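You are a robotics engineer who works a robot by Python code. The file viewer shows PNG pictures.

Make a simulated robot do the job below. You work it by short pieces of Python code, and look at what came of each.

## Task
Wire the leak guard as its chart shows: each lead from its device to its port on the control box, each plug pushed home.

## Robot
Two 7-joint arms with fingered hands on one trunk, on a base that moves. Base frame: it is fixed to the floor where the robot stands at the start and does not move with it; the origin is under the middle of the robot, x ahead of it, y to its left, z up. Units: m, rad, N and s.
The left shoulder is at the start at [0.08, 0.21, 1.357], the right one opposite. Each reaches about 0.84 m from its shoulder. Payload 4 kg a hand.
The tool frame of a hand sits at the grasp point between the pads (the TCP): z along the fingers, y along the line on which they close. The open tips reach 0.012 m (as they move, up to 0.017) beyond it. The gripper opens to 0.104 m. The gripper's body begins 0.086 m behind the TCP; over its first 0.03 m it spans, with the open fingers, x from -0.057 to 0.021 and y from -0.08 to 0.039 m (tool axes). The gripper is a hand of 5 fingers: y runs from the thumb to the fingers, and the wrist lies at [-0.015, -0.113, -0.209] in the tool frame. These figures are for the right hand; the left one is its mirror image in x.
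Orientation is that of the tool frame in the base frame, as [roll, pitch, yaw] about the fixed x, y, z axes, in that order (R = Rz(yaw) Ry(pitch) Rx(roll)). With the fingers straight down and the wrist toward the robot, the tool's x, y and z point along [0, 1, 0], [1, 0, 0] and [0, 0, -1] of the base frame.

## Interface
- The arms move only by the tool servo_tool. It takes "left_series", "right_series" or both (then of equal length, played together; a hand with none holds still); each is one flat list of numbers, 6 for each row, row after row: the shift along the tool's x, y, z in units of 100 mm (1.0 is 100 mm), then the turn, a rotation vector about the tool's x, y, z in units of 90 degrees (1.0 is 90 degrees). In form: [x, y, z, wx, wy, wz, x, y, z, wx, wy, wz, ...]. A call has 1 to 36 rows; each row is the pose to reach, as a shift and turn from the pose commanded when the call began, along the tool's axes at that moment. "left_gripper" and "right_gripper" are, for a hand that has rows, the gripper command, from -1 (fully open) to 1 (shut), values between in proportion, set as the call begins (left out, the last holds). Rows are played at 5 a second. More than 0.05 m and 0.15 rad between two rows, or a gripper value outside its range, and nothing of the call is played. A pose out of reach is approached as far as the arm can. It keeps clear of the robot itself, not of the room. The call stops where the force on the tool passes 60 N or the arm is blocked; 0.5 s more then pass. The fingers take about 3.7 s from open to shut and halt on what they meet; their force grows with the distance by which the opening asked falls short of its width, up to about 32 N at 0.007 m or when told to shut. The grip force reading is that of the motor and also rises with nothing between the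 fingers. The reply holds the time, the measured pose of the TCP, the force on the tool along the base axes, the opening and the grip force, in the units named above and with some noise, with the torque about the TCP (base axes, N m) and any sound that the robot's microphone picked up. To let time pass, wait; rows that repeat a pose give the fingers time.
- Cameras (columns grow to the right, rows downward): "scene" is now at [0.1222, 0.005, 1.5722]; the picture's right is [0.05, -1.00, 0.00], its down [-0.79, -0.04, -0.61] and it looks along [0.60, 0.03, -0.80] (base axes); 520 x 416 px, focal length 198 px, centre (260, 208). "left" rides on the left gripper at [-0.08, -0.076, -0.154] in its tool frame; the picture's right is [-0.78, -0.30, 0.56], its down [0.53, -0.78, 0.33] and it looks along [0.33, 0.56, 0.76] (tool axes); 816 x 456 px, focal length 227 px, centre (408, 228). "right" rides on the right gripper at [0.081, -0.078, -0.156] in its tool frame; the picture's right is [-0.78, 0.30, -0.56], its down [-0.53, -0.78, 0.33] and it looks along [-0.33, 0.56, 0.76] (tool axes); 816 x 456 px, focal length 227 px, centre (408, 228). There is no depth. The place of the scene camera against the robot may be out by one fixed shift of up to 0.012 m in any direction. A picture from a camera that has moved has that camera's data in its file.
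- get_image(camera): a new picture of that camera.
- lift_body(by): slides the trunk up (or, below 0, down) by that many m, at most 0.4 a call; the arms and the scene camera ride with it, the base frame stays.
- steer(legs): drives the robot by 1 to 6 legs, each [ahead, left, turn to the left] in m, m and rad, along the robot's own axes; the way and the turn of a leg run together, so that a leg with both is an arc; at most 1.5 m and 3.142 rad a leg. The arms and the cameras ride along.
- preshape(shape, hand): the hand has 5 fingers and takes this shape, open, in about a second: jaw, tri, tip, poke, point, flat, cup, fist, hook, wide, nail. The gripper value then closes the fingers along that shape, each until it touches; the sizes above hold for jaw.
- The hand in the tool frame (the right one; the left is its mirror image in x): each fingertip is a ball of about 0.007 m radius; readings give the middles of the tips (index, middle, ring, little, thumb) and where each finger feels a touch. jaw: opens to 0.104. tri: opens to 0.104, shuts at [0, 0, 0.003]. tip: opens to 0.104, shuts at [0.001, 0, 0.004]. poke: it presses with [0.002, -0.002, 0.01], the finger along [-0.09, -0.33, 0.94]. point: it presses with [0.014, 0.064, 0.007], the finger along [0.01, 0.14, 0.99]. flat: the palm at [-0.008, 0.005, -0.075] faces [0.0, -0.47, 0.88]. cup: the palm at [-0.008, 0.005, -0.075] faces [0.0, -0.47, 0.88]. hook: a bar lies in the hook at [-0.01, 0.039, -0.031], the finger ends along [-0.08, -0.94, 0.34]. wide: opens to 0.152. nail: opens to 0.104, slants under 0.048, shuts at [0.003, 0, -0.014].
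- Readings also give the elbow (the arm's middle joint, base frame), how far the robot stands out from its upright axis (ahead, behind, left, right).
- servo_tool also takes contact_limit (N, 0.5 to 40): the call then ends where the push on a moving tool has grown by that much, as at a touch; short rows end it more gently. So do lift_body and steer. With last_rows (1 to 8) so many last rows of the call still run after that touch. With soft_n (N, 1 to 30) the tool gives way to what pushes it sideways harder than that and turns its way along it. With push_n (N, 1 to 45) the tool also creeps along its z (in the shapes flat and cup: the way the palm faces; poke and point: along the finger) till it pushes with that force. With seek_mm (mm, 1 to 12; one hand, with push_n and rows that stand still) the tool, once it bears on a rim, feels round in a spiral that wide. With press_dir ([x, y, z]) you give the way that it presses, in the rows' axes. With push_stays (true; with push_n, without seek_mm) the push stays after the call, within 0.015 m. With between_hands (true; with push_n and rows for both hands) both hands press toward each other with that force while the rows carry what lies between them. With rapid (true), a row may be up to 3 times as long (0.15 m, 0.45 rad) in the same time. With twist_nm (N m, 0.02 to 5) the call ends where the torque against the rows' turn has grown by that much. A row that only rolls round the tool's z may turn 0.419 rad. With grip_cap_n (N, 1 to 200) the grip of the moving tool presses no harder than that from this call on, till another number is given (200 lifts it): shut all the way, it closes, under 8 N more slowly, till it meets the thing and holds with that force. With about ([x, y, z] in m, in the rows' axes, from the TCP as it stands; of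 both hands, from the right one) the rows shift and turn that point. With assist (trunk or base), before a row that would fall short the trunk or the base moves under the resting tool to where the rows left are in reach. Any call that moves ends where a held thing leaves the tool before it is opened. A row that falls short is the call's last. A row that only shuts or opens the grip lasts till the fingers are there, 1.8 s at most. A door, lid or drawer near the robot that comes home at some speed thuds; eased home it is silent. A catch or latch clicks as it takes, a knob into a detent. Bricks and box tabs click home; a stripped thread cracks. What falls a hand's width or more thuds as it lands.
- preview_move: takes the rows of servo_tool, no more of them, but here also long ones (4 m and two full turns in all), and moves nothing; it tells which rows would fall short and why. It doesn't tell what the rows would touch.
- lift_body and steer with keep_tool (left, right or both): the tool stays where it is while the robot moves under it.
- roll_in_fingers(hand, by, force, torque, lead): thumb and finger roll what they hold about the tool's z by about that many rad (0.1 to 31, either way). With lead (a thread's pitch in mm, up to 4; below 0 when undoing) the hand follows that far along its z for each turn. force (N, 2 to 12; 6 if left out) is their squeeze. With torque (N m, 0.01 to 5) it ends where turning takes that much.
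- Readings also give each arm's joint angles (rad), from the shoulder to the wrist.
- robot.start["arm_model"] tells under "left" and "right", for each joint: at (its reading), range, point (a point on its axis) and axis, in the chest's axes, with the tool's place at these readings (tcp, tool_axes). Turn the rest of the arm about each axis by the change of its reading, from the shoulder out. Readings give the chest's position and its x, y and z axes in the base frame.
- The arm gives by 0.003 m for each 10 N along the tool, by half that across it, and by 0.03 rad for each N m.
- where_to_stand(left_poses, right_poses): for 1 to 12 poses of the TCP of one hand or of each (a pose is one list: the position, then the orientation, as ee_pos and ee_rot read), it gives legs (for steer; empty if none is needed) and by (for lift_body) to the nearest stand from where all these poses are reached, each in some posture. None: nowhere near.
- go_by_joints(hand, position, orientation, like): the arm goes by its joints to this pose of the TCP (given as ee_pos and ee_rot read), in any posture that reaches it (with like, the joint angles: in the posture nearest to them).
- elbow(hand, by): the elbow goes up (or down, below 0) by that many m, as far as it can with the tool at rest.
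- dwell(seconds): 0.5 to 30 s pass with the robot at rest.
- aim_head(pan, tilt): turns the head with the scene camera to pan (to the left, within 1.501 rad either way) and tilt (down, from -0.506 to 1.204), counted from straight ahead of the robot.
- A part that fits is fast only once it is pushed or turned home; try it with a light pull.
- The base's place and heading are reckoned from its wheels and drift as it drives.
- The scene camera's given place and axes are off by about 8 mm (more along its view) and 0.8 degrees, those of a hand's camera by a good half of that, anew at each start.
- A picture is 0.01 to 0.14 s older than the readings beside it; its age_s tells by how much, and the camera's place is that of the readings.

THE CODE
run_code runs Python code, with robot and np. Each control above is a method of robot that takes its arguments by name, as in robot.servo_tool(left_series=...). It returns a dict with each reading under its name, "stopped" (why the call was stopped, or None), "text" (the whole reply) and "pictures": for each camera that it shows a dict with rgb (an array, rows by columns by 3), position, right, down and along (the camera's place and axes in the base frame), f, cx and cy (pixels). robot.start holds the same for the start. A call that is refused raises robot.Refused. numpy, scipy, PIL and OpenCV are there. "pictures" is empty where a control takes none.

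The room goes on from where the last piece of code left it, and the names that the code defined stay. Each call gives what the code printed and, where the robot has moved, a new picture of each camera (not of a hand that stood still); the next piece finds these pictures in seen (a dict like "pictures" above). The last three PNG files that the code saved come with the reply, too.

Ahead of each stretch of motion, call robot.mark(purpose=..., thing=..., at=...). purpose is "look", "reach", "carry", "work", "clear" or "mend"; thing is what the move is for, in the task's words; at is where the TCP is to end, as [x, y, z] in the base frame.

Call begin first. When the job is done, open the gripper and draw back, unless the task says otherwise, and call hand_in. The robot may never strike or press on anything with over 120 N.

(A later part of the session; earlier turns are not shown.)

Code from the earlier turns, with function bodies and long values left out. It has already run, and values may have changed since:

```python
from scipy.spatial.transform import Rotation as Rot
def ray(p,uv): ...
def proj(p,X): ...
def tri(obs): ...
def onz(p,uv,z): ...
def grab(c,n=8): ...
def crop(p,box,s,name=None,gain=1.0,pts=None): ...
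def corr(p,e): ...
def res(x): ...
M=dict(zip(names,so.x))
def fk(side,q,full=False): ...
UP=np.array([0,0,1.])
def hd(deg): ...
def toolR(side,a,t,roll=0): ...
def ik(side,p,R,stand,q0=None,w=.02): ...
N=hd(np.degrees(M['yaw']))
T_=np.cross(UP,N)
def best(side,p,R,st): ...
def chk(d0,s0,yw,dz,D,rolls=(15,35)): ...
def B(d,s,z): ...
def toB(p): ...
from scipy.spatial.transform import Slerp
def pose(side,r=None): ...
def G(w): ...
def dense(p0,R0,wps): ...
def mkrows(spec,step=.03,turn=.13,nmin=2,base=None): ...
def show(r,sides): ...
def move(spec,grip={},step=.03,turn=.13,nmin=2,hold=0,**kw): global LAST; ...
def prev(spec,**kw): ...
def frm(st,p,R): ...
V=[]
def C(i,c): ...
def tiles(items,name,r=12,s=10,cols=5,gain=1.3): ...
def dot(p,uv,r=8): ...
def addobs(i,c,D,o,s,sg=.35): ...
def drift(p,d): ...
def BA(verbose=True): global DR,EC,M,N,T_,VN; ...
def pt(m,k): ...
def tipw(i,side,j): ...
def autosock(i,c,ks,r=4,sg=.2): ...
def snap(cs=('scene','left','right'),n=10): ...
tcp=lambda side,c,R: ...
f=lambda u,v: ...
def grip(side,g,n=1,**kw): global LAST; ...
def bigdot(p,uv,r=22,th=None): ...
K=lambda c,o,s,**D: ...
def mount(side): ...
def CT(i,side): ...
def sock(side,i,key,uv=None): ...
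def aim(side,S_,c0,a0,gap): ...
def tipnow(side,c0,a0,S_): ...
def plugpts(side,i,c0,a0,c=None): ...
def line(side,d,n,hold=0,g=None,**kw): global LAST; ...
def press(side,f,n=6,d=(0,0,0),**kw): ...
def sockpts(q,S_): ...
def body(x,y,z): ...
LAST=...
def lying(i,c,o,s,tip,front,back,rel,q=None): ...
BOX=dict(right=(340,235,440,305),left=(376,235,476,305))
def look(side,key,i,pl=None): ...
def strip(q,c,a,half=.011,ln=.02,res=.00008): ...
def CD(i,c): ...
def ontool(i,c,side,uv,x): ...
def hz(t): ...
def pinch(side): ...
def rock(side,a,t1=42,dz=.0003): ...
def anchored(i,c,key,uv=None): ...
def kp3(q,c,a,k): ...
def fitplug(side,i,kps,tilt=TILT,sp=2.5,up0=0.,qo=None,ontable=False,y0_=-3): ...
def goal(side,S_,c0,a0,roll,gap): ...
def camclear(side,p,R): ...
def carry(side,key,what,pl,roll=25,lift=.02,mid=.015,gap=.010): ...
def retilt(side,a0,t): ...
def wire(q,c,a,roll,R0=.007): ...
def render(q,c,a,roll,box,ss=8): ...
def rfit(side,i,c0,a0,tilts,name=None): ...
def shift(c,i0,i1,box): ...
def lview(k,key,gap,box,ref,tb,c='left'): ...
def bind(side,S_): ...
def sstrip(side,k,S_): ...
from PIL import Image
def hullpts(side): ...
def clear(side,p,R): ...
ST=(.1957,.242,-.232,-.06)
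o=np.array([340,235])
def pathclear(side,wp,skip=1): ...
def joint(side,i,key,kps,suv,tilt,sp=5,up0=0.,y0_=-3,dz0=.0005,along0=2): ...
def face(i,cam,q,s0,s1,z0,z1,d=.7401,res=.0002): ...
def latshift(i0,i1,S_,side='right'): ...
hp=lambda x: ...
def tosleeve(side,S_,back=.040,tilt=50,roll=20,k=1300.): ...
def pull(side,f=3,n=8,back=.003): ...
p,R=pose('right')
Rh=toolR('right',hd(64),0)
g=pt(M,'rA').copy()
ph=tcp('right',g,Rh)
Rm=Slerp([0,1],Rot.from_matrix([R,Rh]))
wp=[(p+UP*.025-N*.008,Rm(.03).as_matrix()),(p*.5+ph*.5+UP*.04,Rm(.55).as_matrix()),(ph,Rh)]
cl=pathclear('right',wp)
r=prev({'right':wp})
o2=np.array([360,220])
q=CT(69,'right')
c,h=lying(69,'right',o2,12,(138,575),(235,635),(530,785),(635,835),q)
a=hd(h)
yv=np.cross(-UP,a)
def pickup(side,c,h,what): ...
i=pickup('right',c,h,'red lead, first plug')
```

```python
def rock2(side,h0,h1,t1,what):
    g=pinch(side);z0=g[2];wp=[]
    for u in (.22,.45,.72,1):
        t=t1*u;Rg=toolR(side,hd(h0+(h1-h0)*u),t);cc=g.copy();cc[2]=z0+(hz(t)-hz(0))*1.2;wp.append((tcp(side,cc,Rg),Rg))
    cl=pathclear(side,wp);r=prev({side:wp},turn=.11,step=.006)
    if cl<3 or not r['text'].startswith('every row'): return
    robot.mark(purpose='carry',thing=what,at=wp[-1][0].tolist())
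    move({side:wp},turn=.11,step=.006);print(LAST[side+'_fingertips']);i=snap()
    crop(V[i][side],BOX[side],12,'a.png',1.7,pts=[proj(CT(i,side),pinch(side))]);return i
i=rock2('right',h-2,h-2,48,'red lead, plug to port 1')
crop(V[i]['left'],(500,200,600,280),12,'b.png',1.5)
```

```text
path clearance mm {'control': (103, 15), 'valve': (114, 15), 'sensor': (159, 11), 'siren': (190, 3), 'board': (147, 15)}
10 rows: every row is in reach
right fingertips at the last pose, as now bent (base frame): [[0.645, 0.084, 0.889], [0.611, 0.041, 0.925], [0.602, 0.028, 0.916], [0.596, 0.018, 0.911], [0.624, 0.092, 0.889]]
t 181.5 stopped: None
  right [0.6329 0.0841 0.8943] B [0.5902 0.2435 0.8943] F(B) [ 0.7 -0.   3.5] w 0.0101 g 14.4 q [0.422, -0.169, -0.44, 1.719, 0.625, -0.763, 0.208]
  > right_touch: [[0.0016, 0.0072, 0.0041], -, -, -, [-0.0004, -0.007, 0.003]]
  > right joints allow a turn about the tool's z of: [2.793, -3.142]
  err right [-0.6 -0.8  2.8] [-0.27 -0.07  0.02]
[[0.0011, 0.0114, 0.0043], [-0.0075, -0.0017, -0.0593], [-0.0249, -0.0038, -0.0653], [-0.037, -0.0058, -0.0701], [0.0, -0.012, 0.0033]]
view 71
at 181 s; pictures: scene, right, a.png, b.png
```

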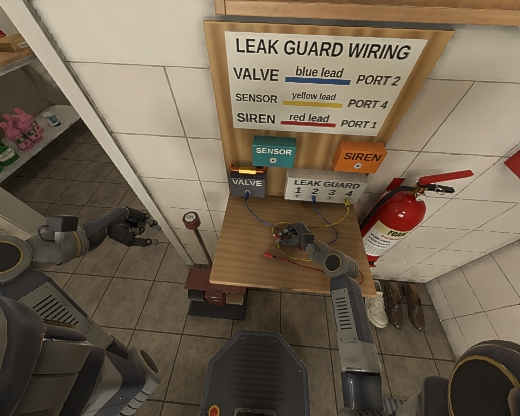

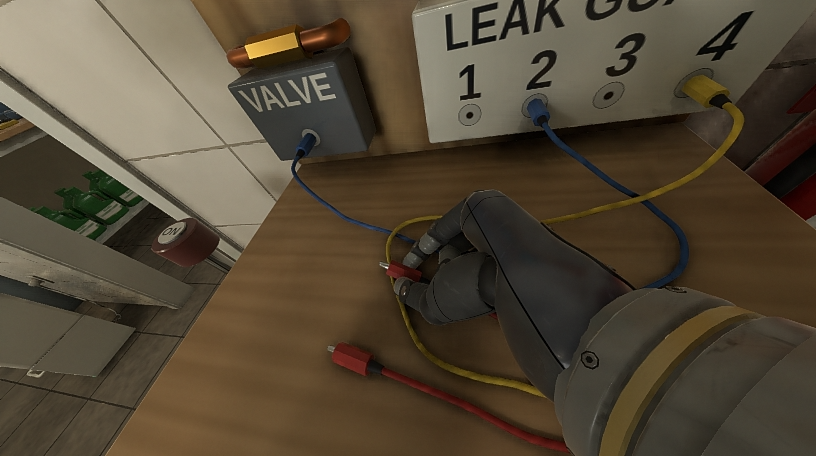

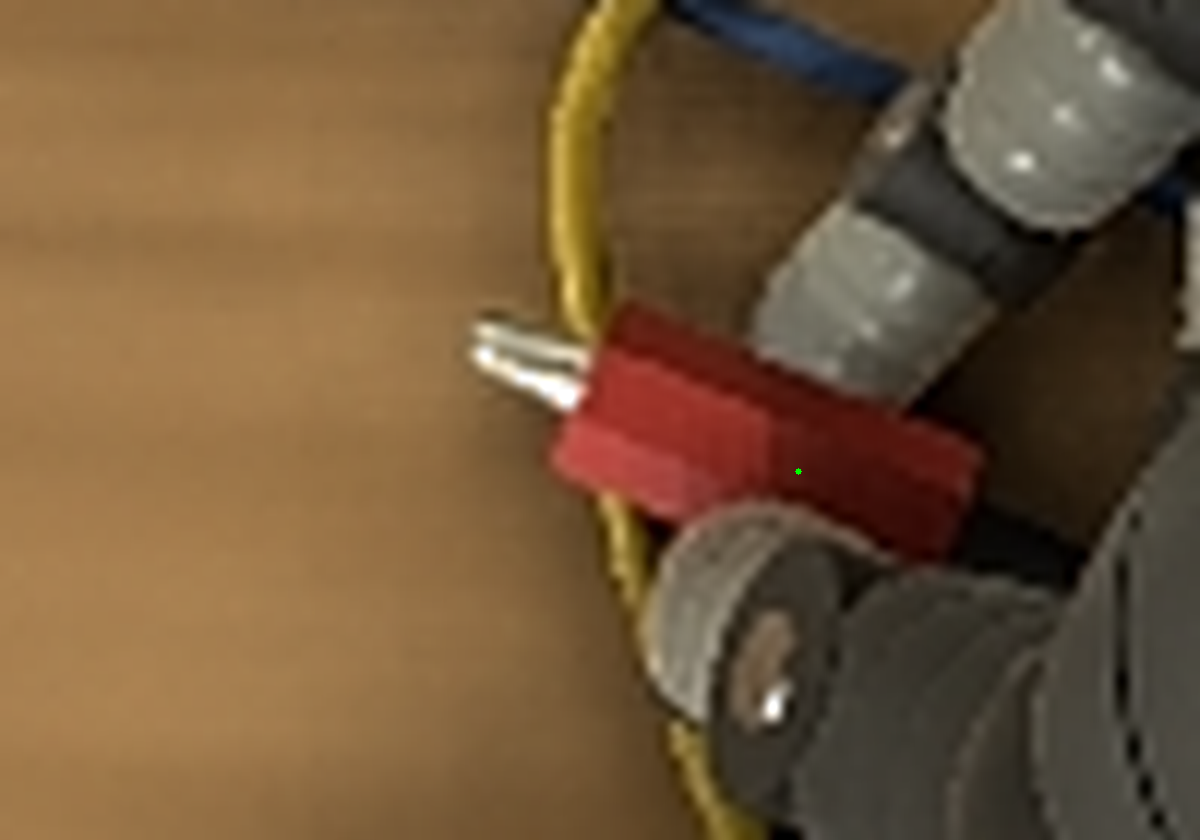

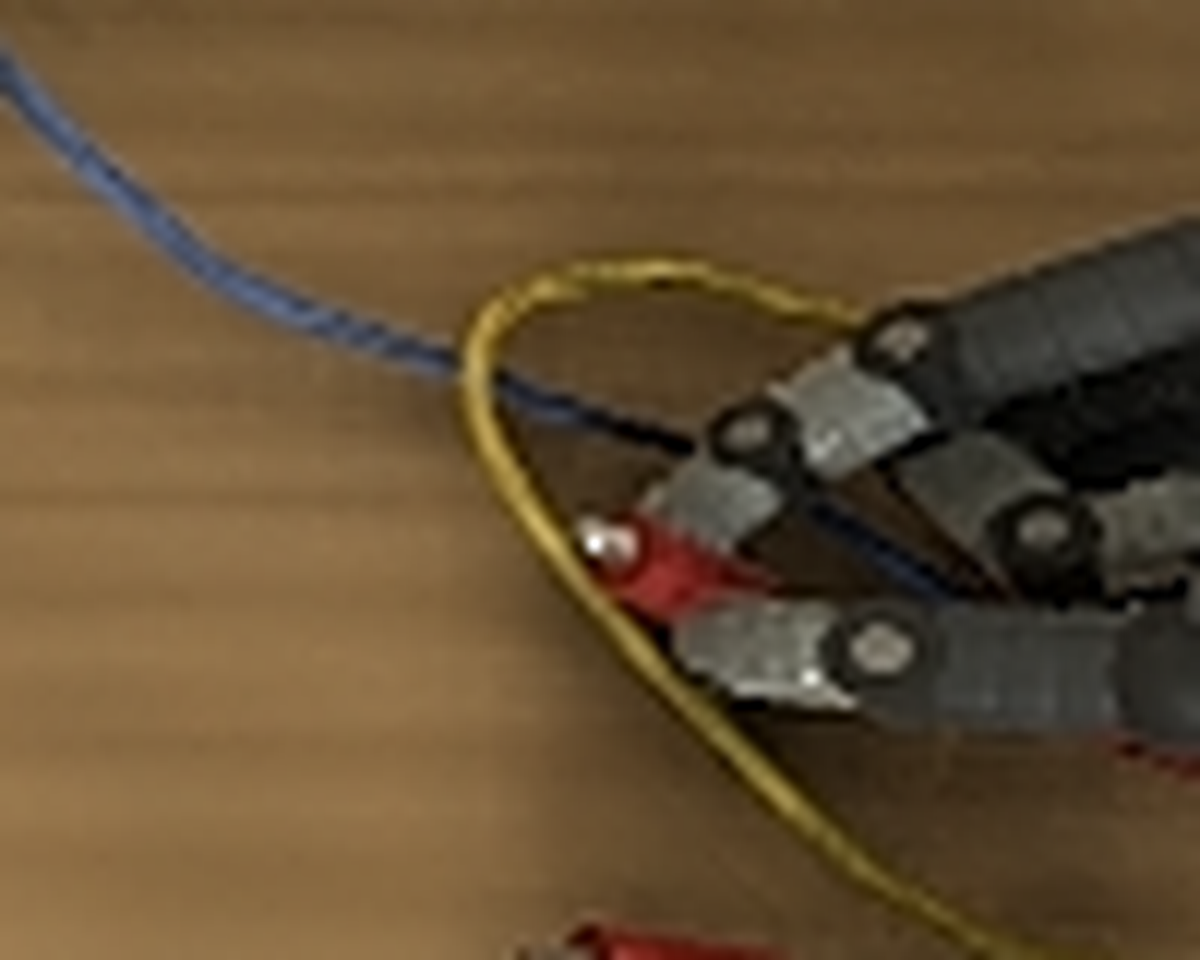

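```python
kp=K('right',o,12,tip=(472,338),front=(588,385),back=(948,512),rel=(1078,568))+K('left',np.array([500,200]),12,tip=(590,532),front=(628,552))
pl=fitplug('right',71,kp,tilt=25,sp=8,ontable=True)
kp=K('right',o,12,tip=(518,278),front=(618,352),back=(915,540))+K('left',np.array([500,200]),12,tip=(538,568),front=(585,577))
_=fitplug('right',70,kp,tilt=0,sp=8,ontable=True)
for t in (18,22,27):
  for roll in (25,30,35,40):
    pr,Ri=goal('right',pt(M,'p1'),pl[0],retilt('right',pl[1],t),roll,-.006);print(t,roll,clear('right',pr,Ri),np.round(ik('right',pr,Ri,ST,[0,.7,-.5,1.3,-.3,-1.6,2.2])[0],2))
print(toB(np.array(LAST['right_moment'])))
```

```text
plug along,side,up mm; yaw,pitch deg [ 2.4  1.  -0.5 -1.8  3.5] +- [0.2 0.3 0.5 0.8 1.5] rel tilt 21.5 res [-2.1 -0.3 -0.1 -0.6  0.5  1.1  1.6 -0.3  0.1 -0.5  0.2 -0.7 -1.7]
  centre [0.5904 0.2485 0.8924] dir [0.1351 0.8867 0.4422]
plug along,side,up mm; yaw,pitch deg [2.6 0.5 0.1 0.5 2.6] +- [0.4 0.4 0.7 0.8 1.3] rel tilt -2.6 res [-1.   0.4  0.7 -0.7  0.1  0.1 -0.2 -0.2  1.5 -0.1 -0.8]
  centre [0.5904 0.2498 0.8878] dir [0.1984 0.9791 0.0454]
18 25 {'control': (6, 17), 'valve': (102, 19), 'sensor': (13, 22), 'siren': (64, 25), 'board': (8, 20)} [-0.04  0.72 -0.39  1.24 -0.06 -1.79  2.13]
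18 30 {'control': (6, 17), 'valve': (103, 19), 'sensor': (31, 22), 'siren': (47, 25), 'board': (8, 20)} [-0.01  0.7  -0.35  1.26  0.01 -1.76  2.11]
18 35 {'control': (6, 17), 'valve': (104, 19), 'sensor': (48, 23), 'siren': (31, 25), 'board': (8, 20)} [ 0.01  0.68 -0.32  1.29  0.07 -1.73  2.09]
18 40 {'control': (6, 17), 'valve': (105, 19), 'sensor': (64, 23), 'siren': (12, 24), 'board': (8, 20)} [ 0.04  0.66 -0.29  1.3   0.14 -1.71  2.06]
22 25 {'control': (8, 17), 'valve': (102, 19), 'sensor': (15, 22), 'siren': (66, 25), 'board': (22, 20)} [-0.04  0.67 -0.4   1.29 -0.09 -1.75  2.18]
22 30 {'control': (8, 17), 'valve': (102, 19), 'sensor': (32, 22), 'siren': (49, 25), 'board': (22, 20)} [-0.01  0.65 -0.37  1.32 -0.03 -1.72  2.16]
22 35 {'control': (8, 17), 'valve': (104, 19), 'sensor': (49, 23), 'siren': (34, 25), 'board': (22, 20)} [ 0.02  0.63 -0.34  1.34  0.04 -1.7   2.14]
22 40 {'control': (8, 17), 'valve': (105, 19), 'sensor': (65, 23), 'siren': (17, 24), 'board': (22, 20)} [ 0.04  0.61 -0.3   1.35  0.11 -1.67  2.12]
27 25 {'control': (10, 17), 'valve': (102, 19), 'sensor': (17, 22), 'siren': (72, 25), 'board': (39, 21)} [-0.04  0.62 -0.42  1.34 -0.15 -1.71  2.25]
27 30 {'control': (10, 17), 'valve': (102, 19), 'sensor': (33, 23), 'siren': (57, 25), 'board': (39, 21)} [-0.01  0.6  -0.39  1.37 -0.08 -1.68  2.23]
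27 35 {'control': (10, 17), 'valve': (103, 19), 'sensor': (49, 23), 'siren': (44, 21), 'board': (39, 21)} [ 0.02  0.58 -0.36  1.4  -0.01 -1.65  2.22]
27 40 {'control': (10, 17), 'valve': (105, 19), 'sensor': (66, 23), 'siren': (25, 20), 'board': (39, 21)} [ 0.04  0.56 -0.33  1.41  0.06 -1.62  2.2 ]
[-0.029  -0.0077 -0.01  ]
at 181 s; pictures: none, as the robot has not moved
```

```python
def flatten(side,f=7,n=7):
    p,R=pose(side);line(side,-UP*.002,2,hold=n-2,push_n=f,press_dir=(R.T@-UP).tolist());print(LAST[side+'_fingertips']);i=snap()
    crop(V[i][side],BOX[side],12,'a.png',1.7,pts=[proj(CT(i,side),pinch(side))]);return i
i=flatten('right');crop(V[i]['left'],(500,200,600,280),12,'b.png',1.5)
```

```text
t 183.0 stopped: None
  right [0.6338 0.0833 0.892 ] B [0.5913 0.243  0.892 ] F(B) [-0.3  0.3  6. ] w 0.0104 g 13.6 q [0.422, -0.166, -0.438, 1.707, 0.635, -0.754, 0.199]
  > left_mean force: [-0.2, 0.09, -0.02]
  > right_mean force: [-0.04, 0.53, 6.16]
  > right_touch: [[0.0012, 0.0077, 0.0042], -, -, -, [0.0004, -0.0067, 0.0025]]
  > right joints allow a turn about the tool's z of: [2.793, -3.142]
  moment [-0.027   0.0239  0.02  ]
[[0.0011, 0.0114, 0.0043], [-0.0075, -0.0017, -0.0593], [-0.0249, -0.0038, -0.0653], [-0.037, -0.0058, -0.0701], [0.0004, -0.0116, 0.0023]]
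view 72
at 183 s; pictures: scene, a.png, b.png
```

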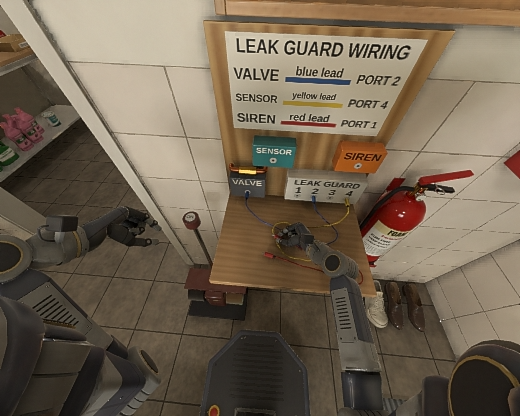

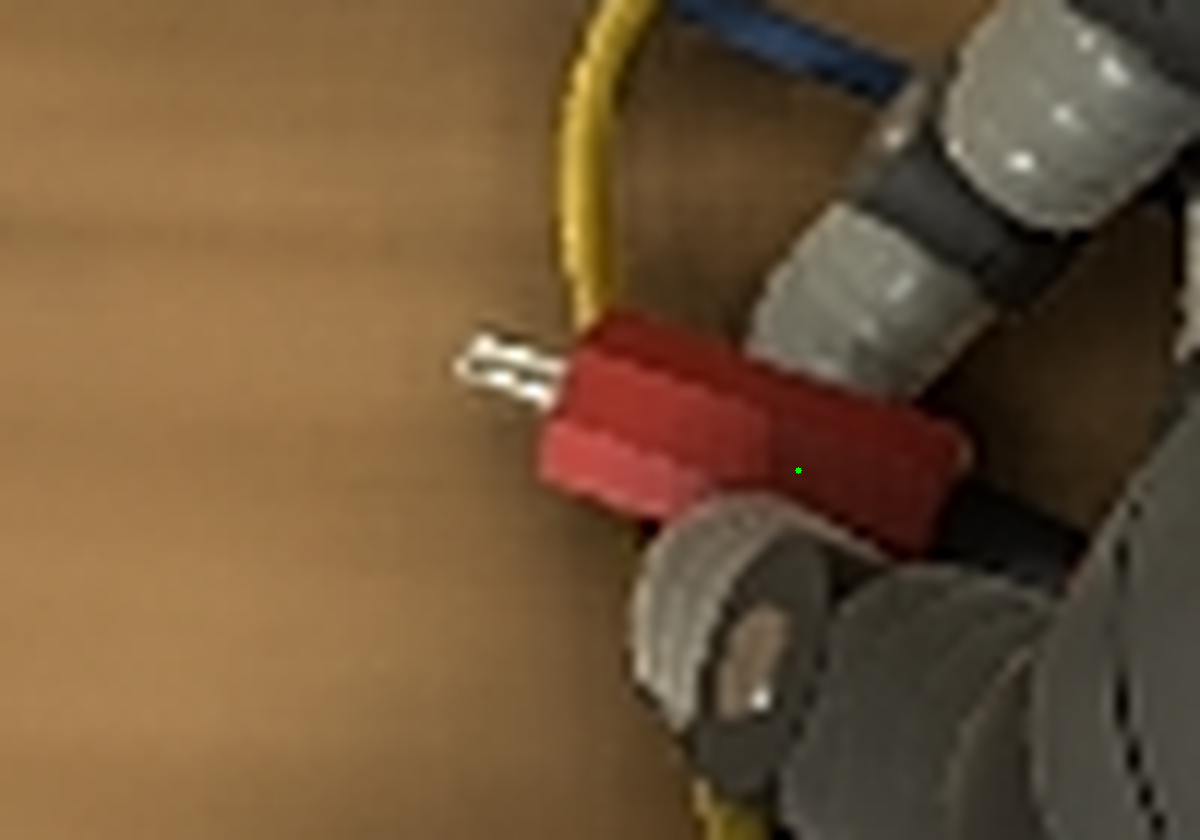

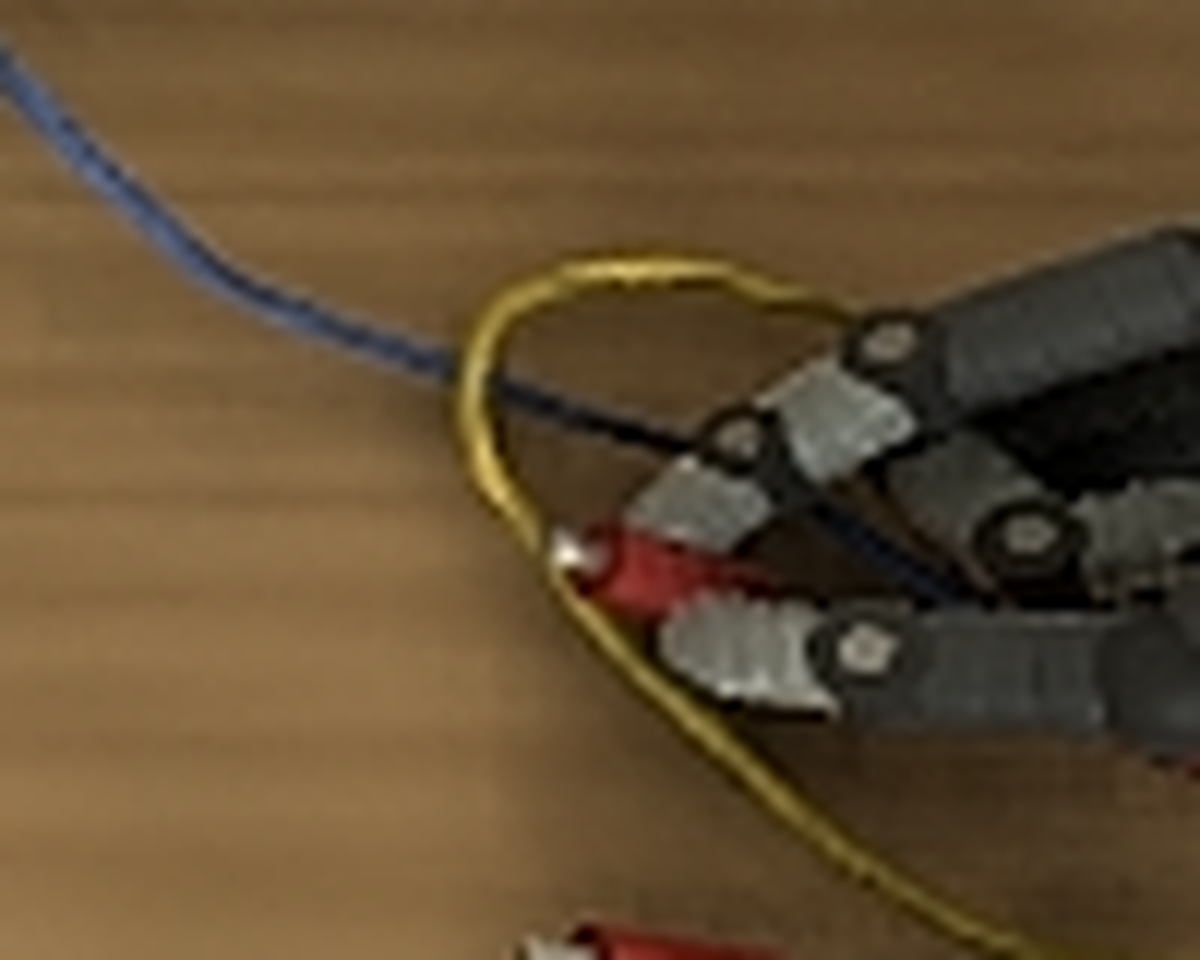

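```python
kp=K('right',o,12,tip=(458,355),front=(570,392),back=(935,498),rel=(1075,558))+K('left',np.array([500,200]),12,tip=(556,545),front=(602,560))
pl=fitplug('right',72,kp,tilt=28,sp=8,ontable=True)
grip('right',1,2,grip_cap_n=5);grip('right',1,2,grip_cap_n=14);i=snap()
crop(V[i]['right'],BOX['right'],12,'a.png',1.7,pts=[proj(CT(i,'right'),pinch('right'))]);crop(V[i]['left'],(500,200,600,280),12,'b.png',1.5)
```

```text
plug along,side,up mm; yaw,pitch deg [ 3.6  0.4  0.1  1.6 -8.2] +- [0.2 0.3 0.5 0.8 1.7] rel tilt 36.2 res [-1.5 -0.3  0.3 -0.1  0.5  2.2  1.1 -1.3 -1.3 -0.9 -0.4 -0.9  0.1]
  centre [0.5911 0.2491 0.891 ] dir [0.2085 0.9569 0.202 ]
t 183.8 stopped: None
  right [0.6341 0.0849 0.8915] B [0.5912 0.2446 0.8915] F(B) [ 0.7 -0.2  5.7] w 0.0092 g 5.4 q [0.422, -0.166, -0.438, 1.705, 0.635, -0.754, 0.197]
  > left_mean force: [-0.21, -0.04, 0.07]
  > right_mean force: [0.18, 0.22, 5.88]
  > right_touch: [[0.0013, 0.0059, 0.0049], -, -, -, [0.0005, -0.0068, 0.0041]]
  > right joints allow a turn about the tool's z of: [2.793, -3.142]
[[0.0011, 0.0114, 0.0043], [-0.0075, -0.0017, -0.0593], [-0.0249, -0.0038, -0.0653], [-0.037, -0.0058, -0.0701], [0.002, -0.0127, 0.0025]]
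t 184.6 stopped: None
  right [0.6337 0.085  0.8912] B [0.5907 0.2446 0.8912] F(B) [ 0.4 -0.2  4.2] w 0.0082 g 14.3 q [0.422, -0.168, -0.438, 1.705, 0.635, -0.754, 0.197]
  > left_mean force: [-0.13, 0.21, 0.11]
  > right_mean force: [-0.2, 0.06, 5.17]
  > right_touch: [[0.0054, 0.0056, 0.0045], -, -, -, [0.0014, -0.0071, 0.0042]]
  > right joints allow a turn about the tool's z of: [2.793, -3.142]
[[0.0056, 0.0104, 0.0045], [-0.0076, -0.0023, -0.0583], [-0.0249, -0.0038, -0.0653], [-0.037, -0.0058, -0.0701], [0.0018, -0.0116, 0.0026]]
view 73
at 185 s; pictures: scene, a.png, b.png
```

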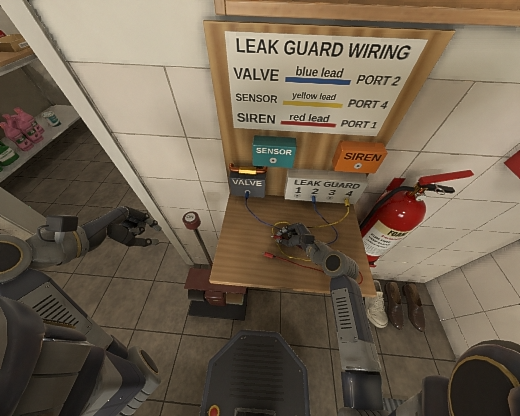

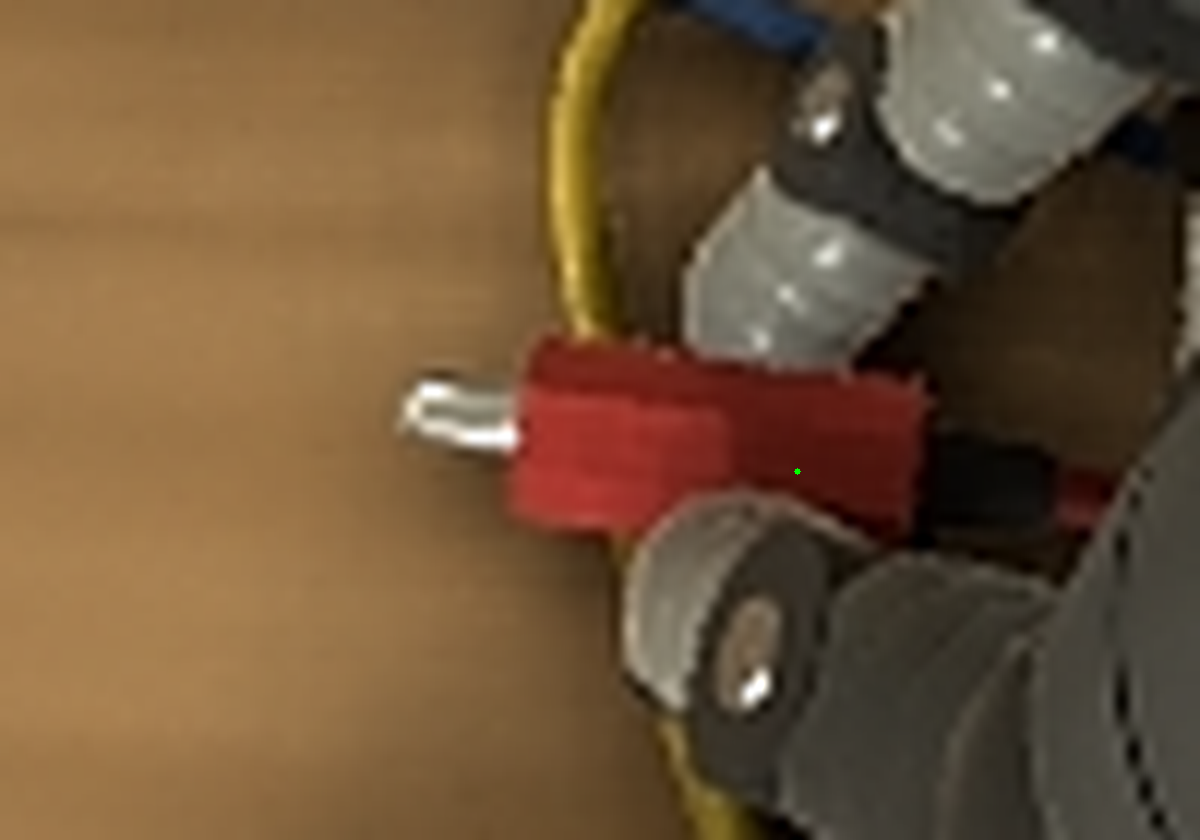

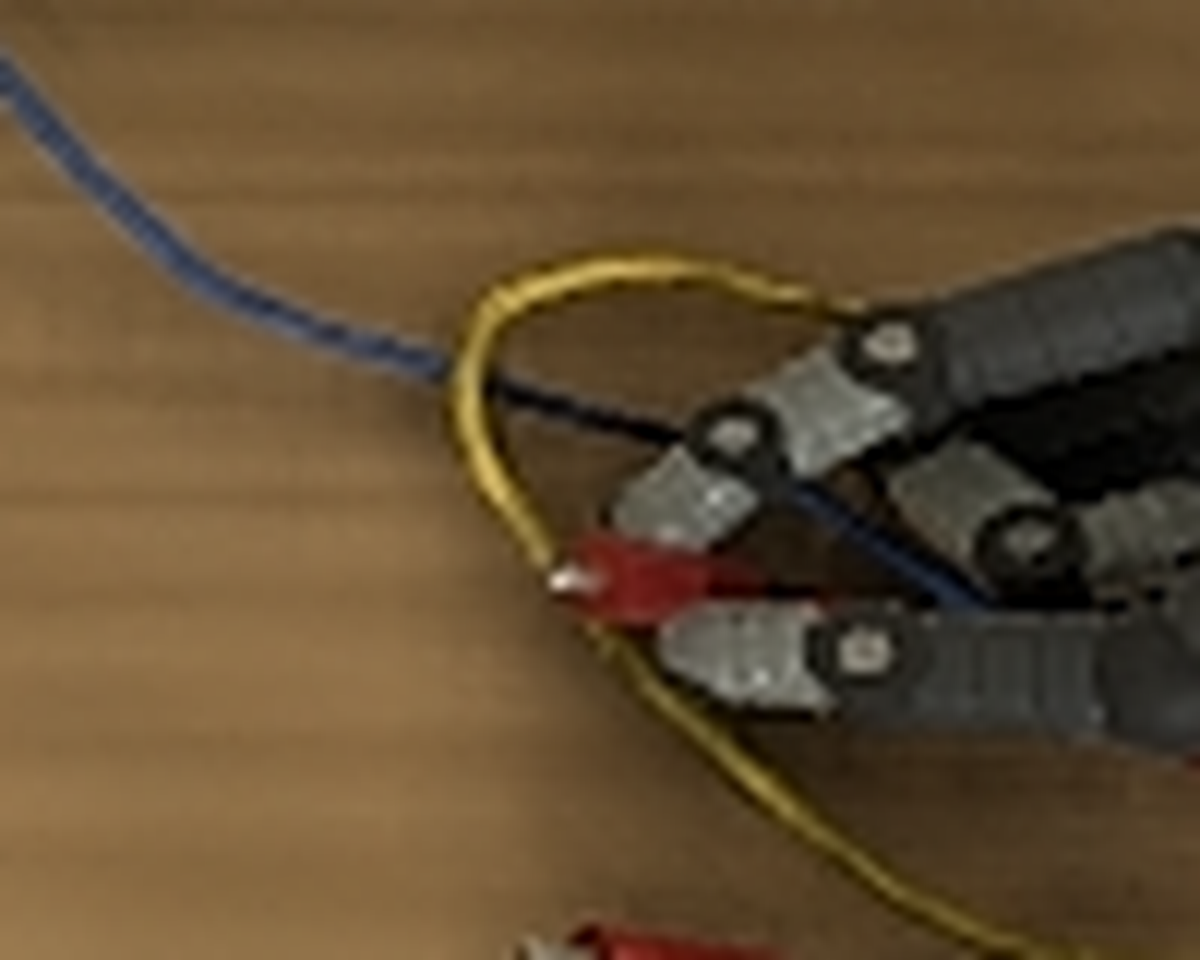

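```python
robot.mark(purpose='carry',thing='red lead, plug to port 1',at=(pt(M,'p1')-N*.04).tolist())
line('right',UP*.018,3);print(LAST['right_fingertips']);i=snap()
crop(V[i]['right'],BOX['right'],12,'a.png',1.7,pts=[proj(CT(i,'right'),pinch('right'))]);crop(V[i]['left'],(500,200,600,280),12,'b.png',1.5)
```

```text
t 186.2 stopped: None
  right [0.6325 0.0848 0.9061] B [0.5896 0.2441 0.9061] F(B) [ 0.7  0.6 -0.3] w 0.0056 g 9.5 q [0.421, -0.162, -0.44, 1.754, 0.607, -0.799, 0.244]
  > right_touch: [[-0.0005, 0.0059, 0.0053], -, -, -, [-0.001, -0.0084, 0.0036]]
  > right joints allow a turn about the tool's z of: [2.618, -3.316]
  moment [ 0.0361  0.0199 -0.02  ]
[[0.0008, 0.009, 0.004], [-0.0082, -0.0022, -0.0588], [-0.0249, -0.0038, -0.0653], [-0.037, -0.0058, -0.0701], [-0.0017, -0.0127, 0.0034]]
view 74
at 186 s; pictures: scene, right, a.png, b.png
```

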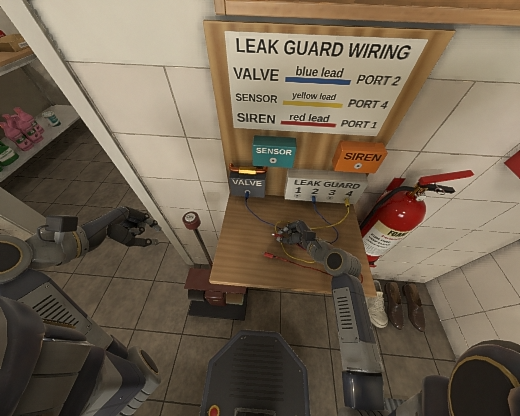

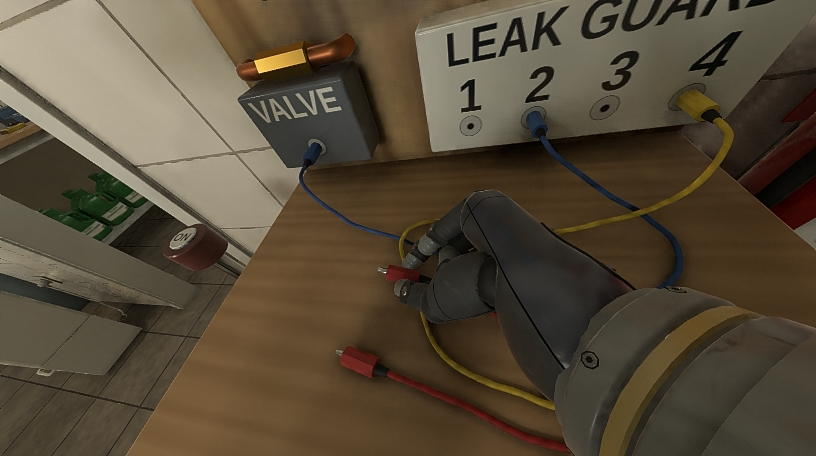

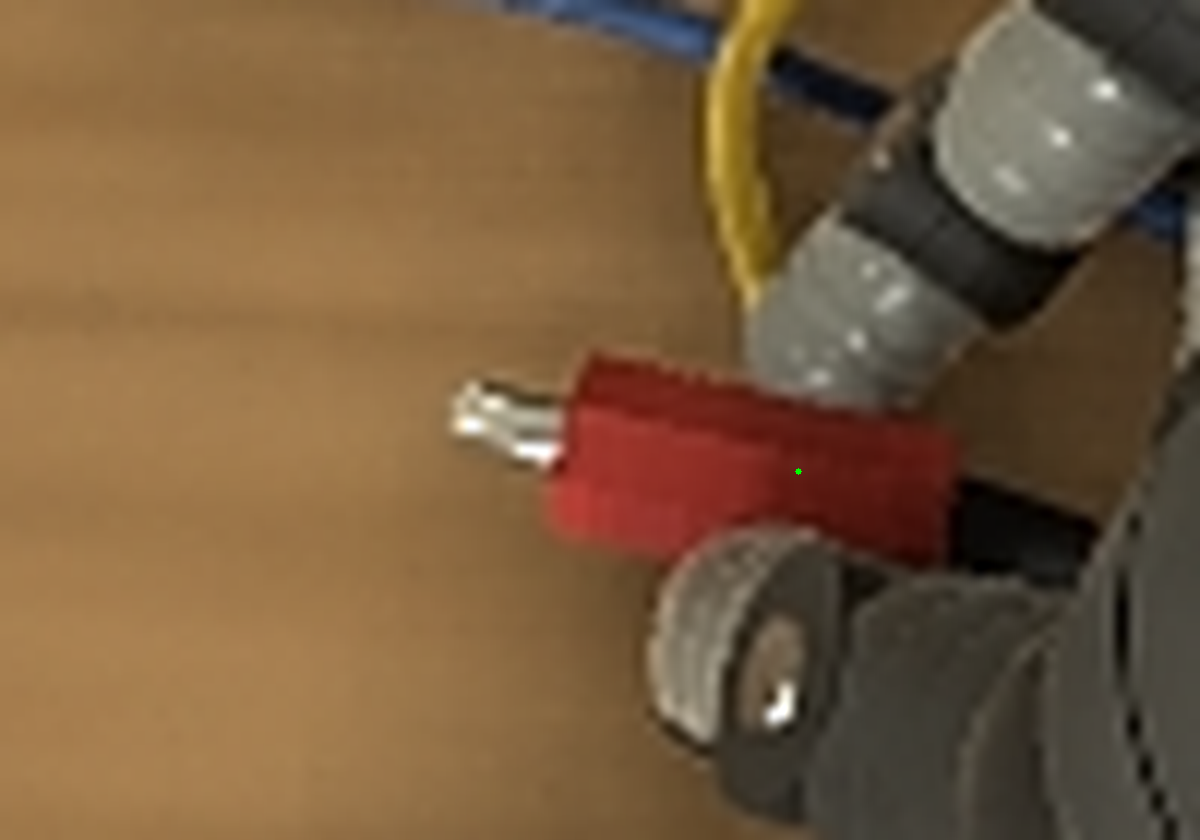

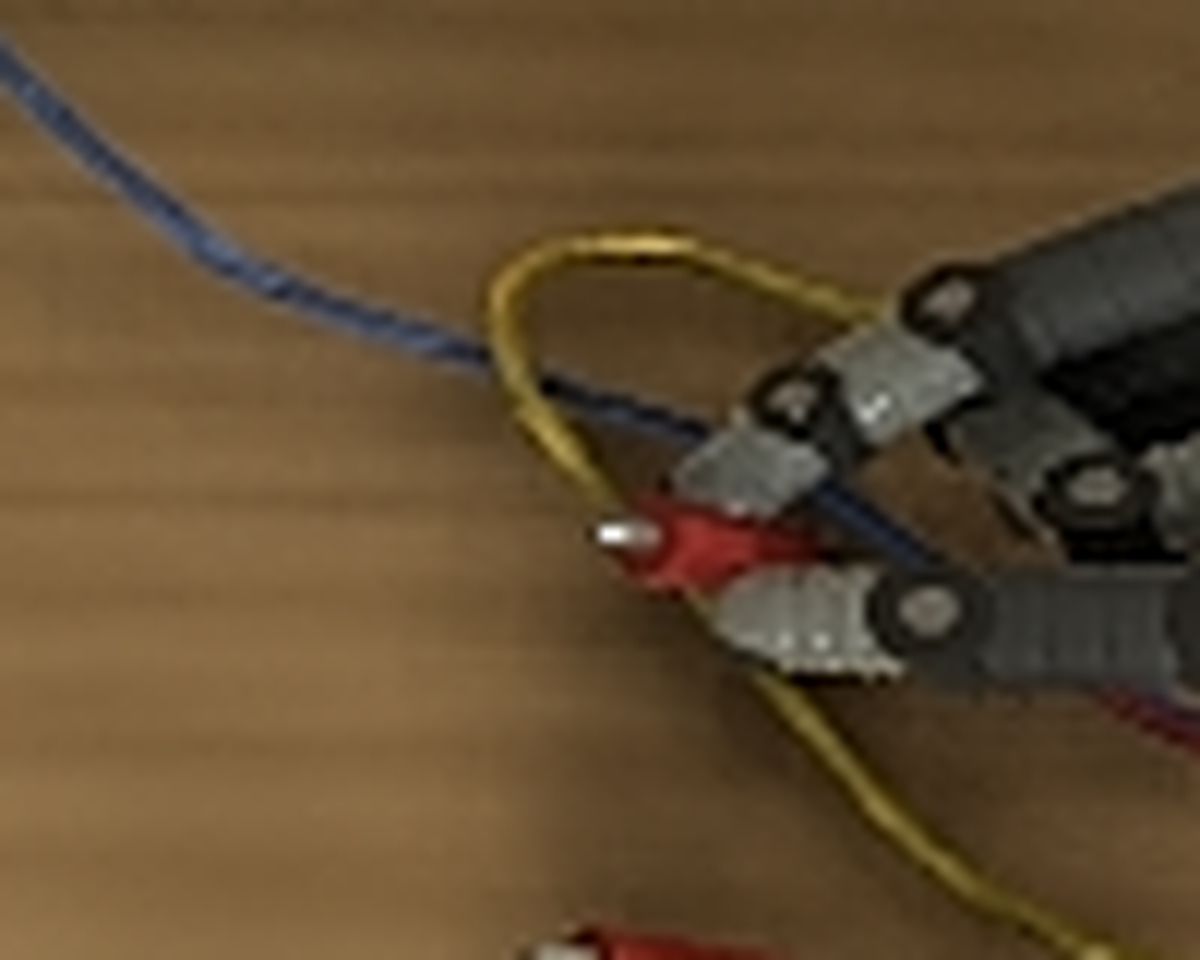

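```python
kp=K('right',o,12,tip=(450,405),front=(568,440),back=(945,515),rel=(1090,552))+K('left',np.array([500,200]),12,tip=(597,533),front=(652,540))
pl=fitplug('right',74,kp,tilt=30,sp=8)
pre,Ri=goal('right',pt(M,'p1')+UP*.001+T_*.0015,pl[0],pl[1],28,.010);print(clear('right',pre+N*.016,Ri))
p,R=pose('right');Rm=Slerp([0,1],Rot.from_matrix([R,Ri]))
wp=[(p+UP*.022+N*.004,Rm(.1).as_matrix()),(B(.64,.205,.955),Rm(.65).as_matrix()),(pre-N*.015+UP*.003,Rm(.95).as_matrix()),(pre,Ri)]
cl=pathclear('right',wp);r=prev({'right':wp},turn=.11)
if cl>=3 and r['text'].startswith('every row'):
    robot.mark(purpose='carry',thing='red lead, plug to port 1',at=pre.tolist())
    move({'right':wp},turn=.11);i=snap();print(LAST['right_fingertips']);look('right','p1',i,pl)
```

```text
plug along,side,up mm; yaw,pitch deg [ 2.8 -1.3 -0.3 -2.8 -8.9] +- [0.2 0.3 0.7 1.  2.3] rel tilt 38.9 res [-0.7  0.8  0.5 -1.1  0.1  0.7  0.4 -0.4 -0.1 -0.8 -0.3 -0.3  0. ]
  centre [0.5877 0.2499 0.9043] dir [0.1318 0.9785 0.1586]
{'control': (15, 17), 'valve': (102, 19), 'sensor': (44, 23), 'siren': (74, 21), 'board': (62, 17)}
path clearance mm {'control': (31, 17), 'valve': (106, 19), 'sensor': (58, 23), 'siren': (82, 21), 'board': (78, 17)}
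17 rows: every row is in reach
right fingertips at the last pose, as now bent (base frame): [[0.727, -0.008, 0.942], [0.681, -0.004, 0.987], [0.666, 0.005, 0.983], [0.655, 0.013, 0.981], [0.731, 0.012, 0.952]]
t 190.0 stopped: None
  right [0.7274 0.0022 0.9487] B [0.7025 0.1886 0.9487] F(B) [-0.7 -0.6 -0.7] w 0.0056 g 10.0 q [0.138, 0.513, -0.716, 1.511, -0.166, -1.632, 2.536]
  > right_touch: [[0.0003, 0.0064, 0.005], -, -, -, [-0.0012, -0.0088, 0.0039]]
  > right joints allow a turn about the tool's z of: [2.967, -1.396]
  err right [ 2.2  2.4 -0.9] [0.2  0.06 0.07]
view 75
[[0.0008, 0.009, 0.004], [-0.0082, -0.0022, -0.0588], [-0.0249, -0.0038, -0.0653], [-0.037, -0.0058, -0.0701], [-0.0017, -0.0127, 0.0034]]
other box (530, 150, 600, 220)
at 191 s; pictures: scene, right, a.png, b.png
```

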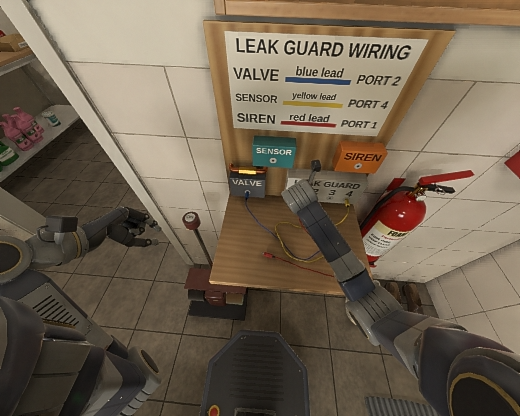

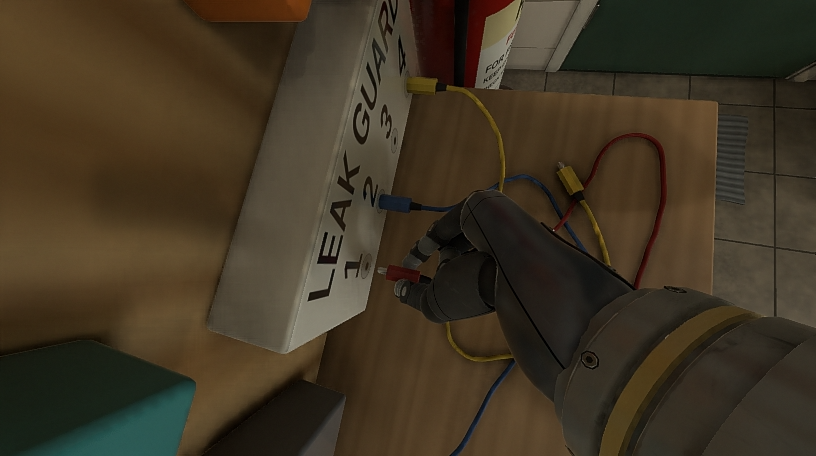

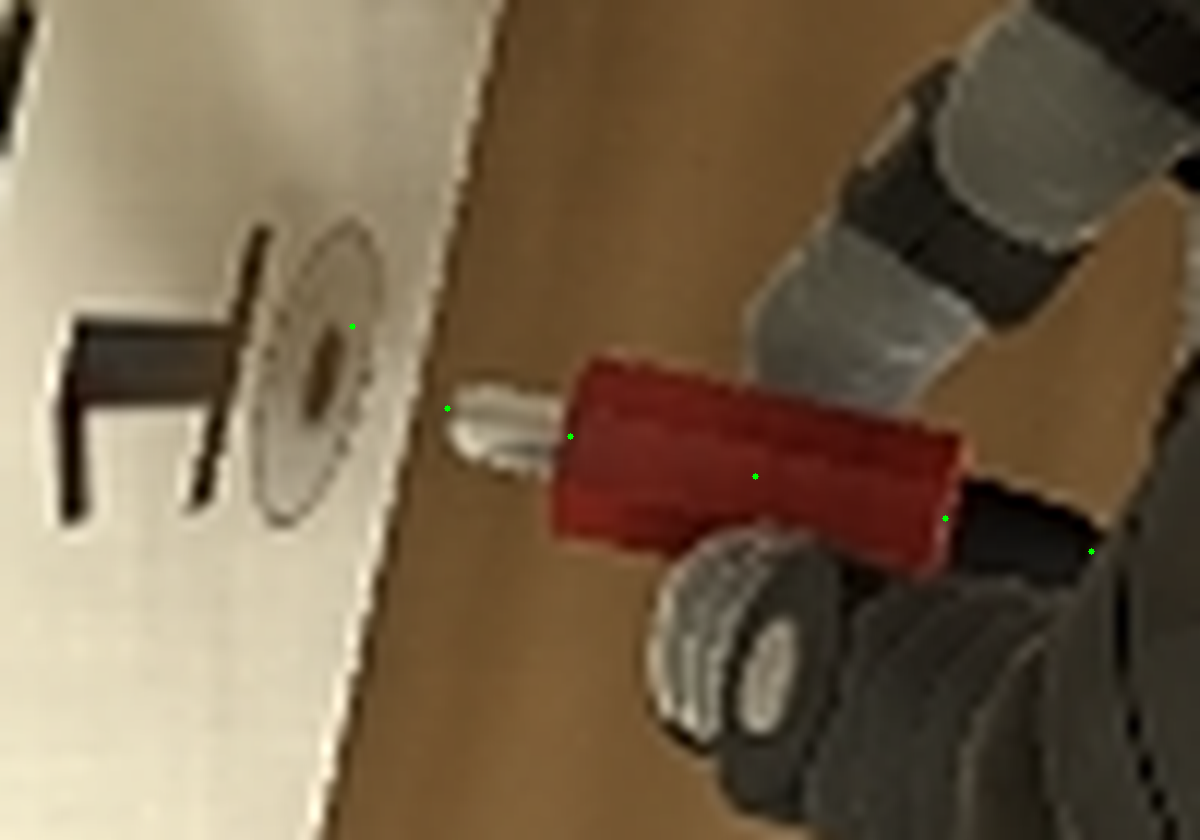

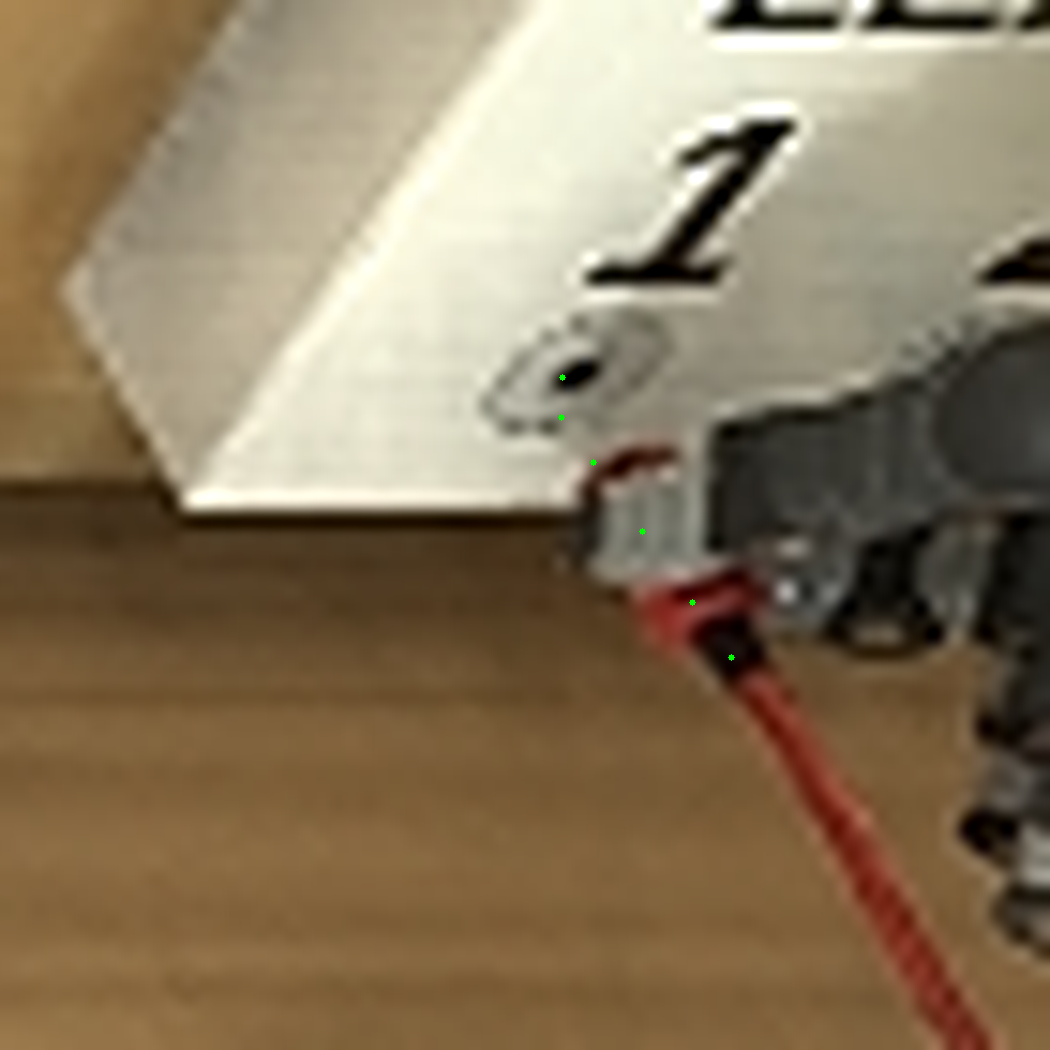

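```python
ol=np.array([530,150])
kp=K('right',o,12,tip=(447,415),front=(568,442),back=(942,515),rel=(1090,552))+K('left',ol,15,back=(705,615),rel=(747,675))
pl,S=joint('right',75,'p1',kp,{'right':np.array([322,372])/12+o,'left':np.array([577,374])/15+ol},37,sp=3,dz0=.001)
Image.fromarray(sstrip('right',75,S)).save('a.png')
print(toB(pinch('right')),toB(pt(M,'p1')))
```

```text
plug along,side,up; yaw,pitch [ 3.  -1.  -1.1 -3.9 -0.9] +- [0.2 0.3 0.6 0.8 1.6] rel tilt 37.9 res [-0.5 -0.2  0.  -0.4  0.4  1.  -0.2 -0.5  0.9  0.6  0.3  0.1]
socket [0.7403 0.1913 0.9499] tip-socket [-8.9  1.4 -2.8] +- [0.4 0.3 1.3] dir [0.9997 0.009  0.0222]
[0.7048 0.1913 0.947 ] [0.7397 0.1878 0.9476]
at 191 s; pictures: a.png
```

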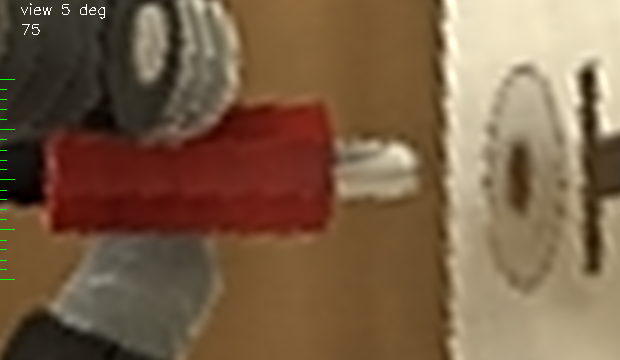

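```python
WHAT='red plug into port 1'
robot.mark(purpose='work',thing=WHAT,at=(pose('right')[0]+N*.018).tolist())
line('right',N*.0065+UP*.0017-T_*.0012,3)
S=B(.7400,.1900,.9487);tipnow('right',*pl,S)
press('right',4,8);tipnow('right',*pl,S);bind('right',S);print(LAST['right_fingertips']);i=snap();look('right','p1',i,pl);Image.fromarray(sstrip('right',i,S)).save('c.png')
```

```text
t 192.1 stopped: None
  right [ 0.7326 -0.0033  0.9509] B [0.709  0.1846 0.9509] F(B) [-0.4  0.3 -0.5] w 0.0056 g 9.8 q [0.134, 0.532, -0.709, 1.491, -0.157, -1.627, 2.529]
  > right_touch: [[0.0001, 0.006, 0.0048], -, -, -, [-0.0022, -0.0076, 0.0039]]
  > right joints allow a turn about the tool's z of: [2.967, -1.571]
  moment [ 0.0026 -0.0097  0.01  ]
tip - socket (d,s,z) mm [-2.2 -1.3  0.5] dir [0.9997 0.0099 0.0208]
t 194.2 stopped: None
  right [ 0.7393 -0.0038  0.951 ] B [0.7156 0.1858 0.951 ] F(B) [-3.2 -0.7 -0.6] w 0.0055 g 14.3 q [0.126, 0.553, -0.7, 1.461, -0.147, -1.616, 2.527]
  > left_mean force: [-0.04, 0.11, 0.1]
  > right_mean force: [-1.14, 0.07, -0.18]
  > right_touch: [[0.0, 0.0071, 0.0051], -, -, -, [-0.0021, -0.0069, 0.0038]]
  > right joints allow a turn about the tool's z of: [2.793, -6.283]
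  moment [0.0168 0.0148 0.01  ]
tip - socket (d,s,z) mm [ 4.4 -0.   0.6] dir [0.9997 0.0104 0.0203]
  moment about socket [ 0.021 -0.007  0.012]
[[0.0008, 0.009, 0.004], [-0.0082, -0.0022, -0.0588], [-0.0249, -0.0038, -0.0653], [-0.037, -0.0058, -0.0701], [-0.0019, -0.0122, 0.0035]]
view 76
other box (530, 150, 600, 220)
at 194 s; pictures: scene, right, a.png, b.png, c.png
```

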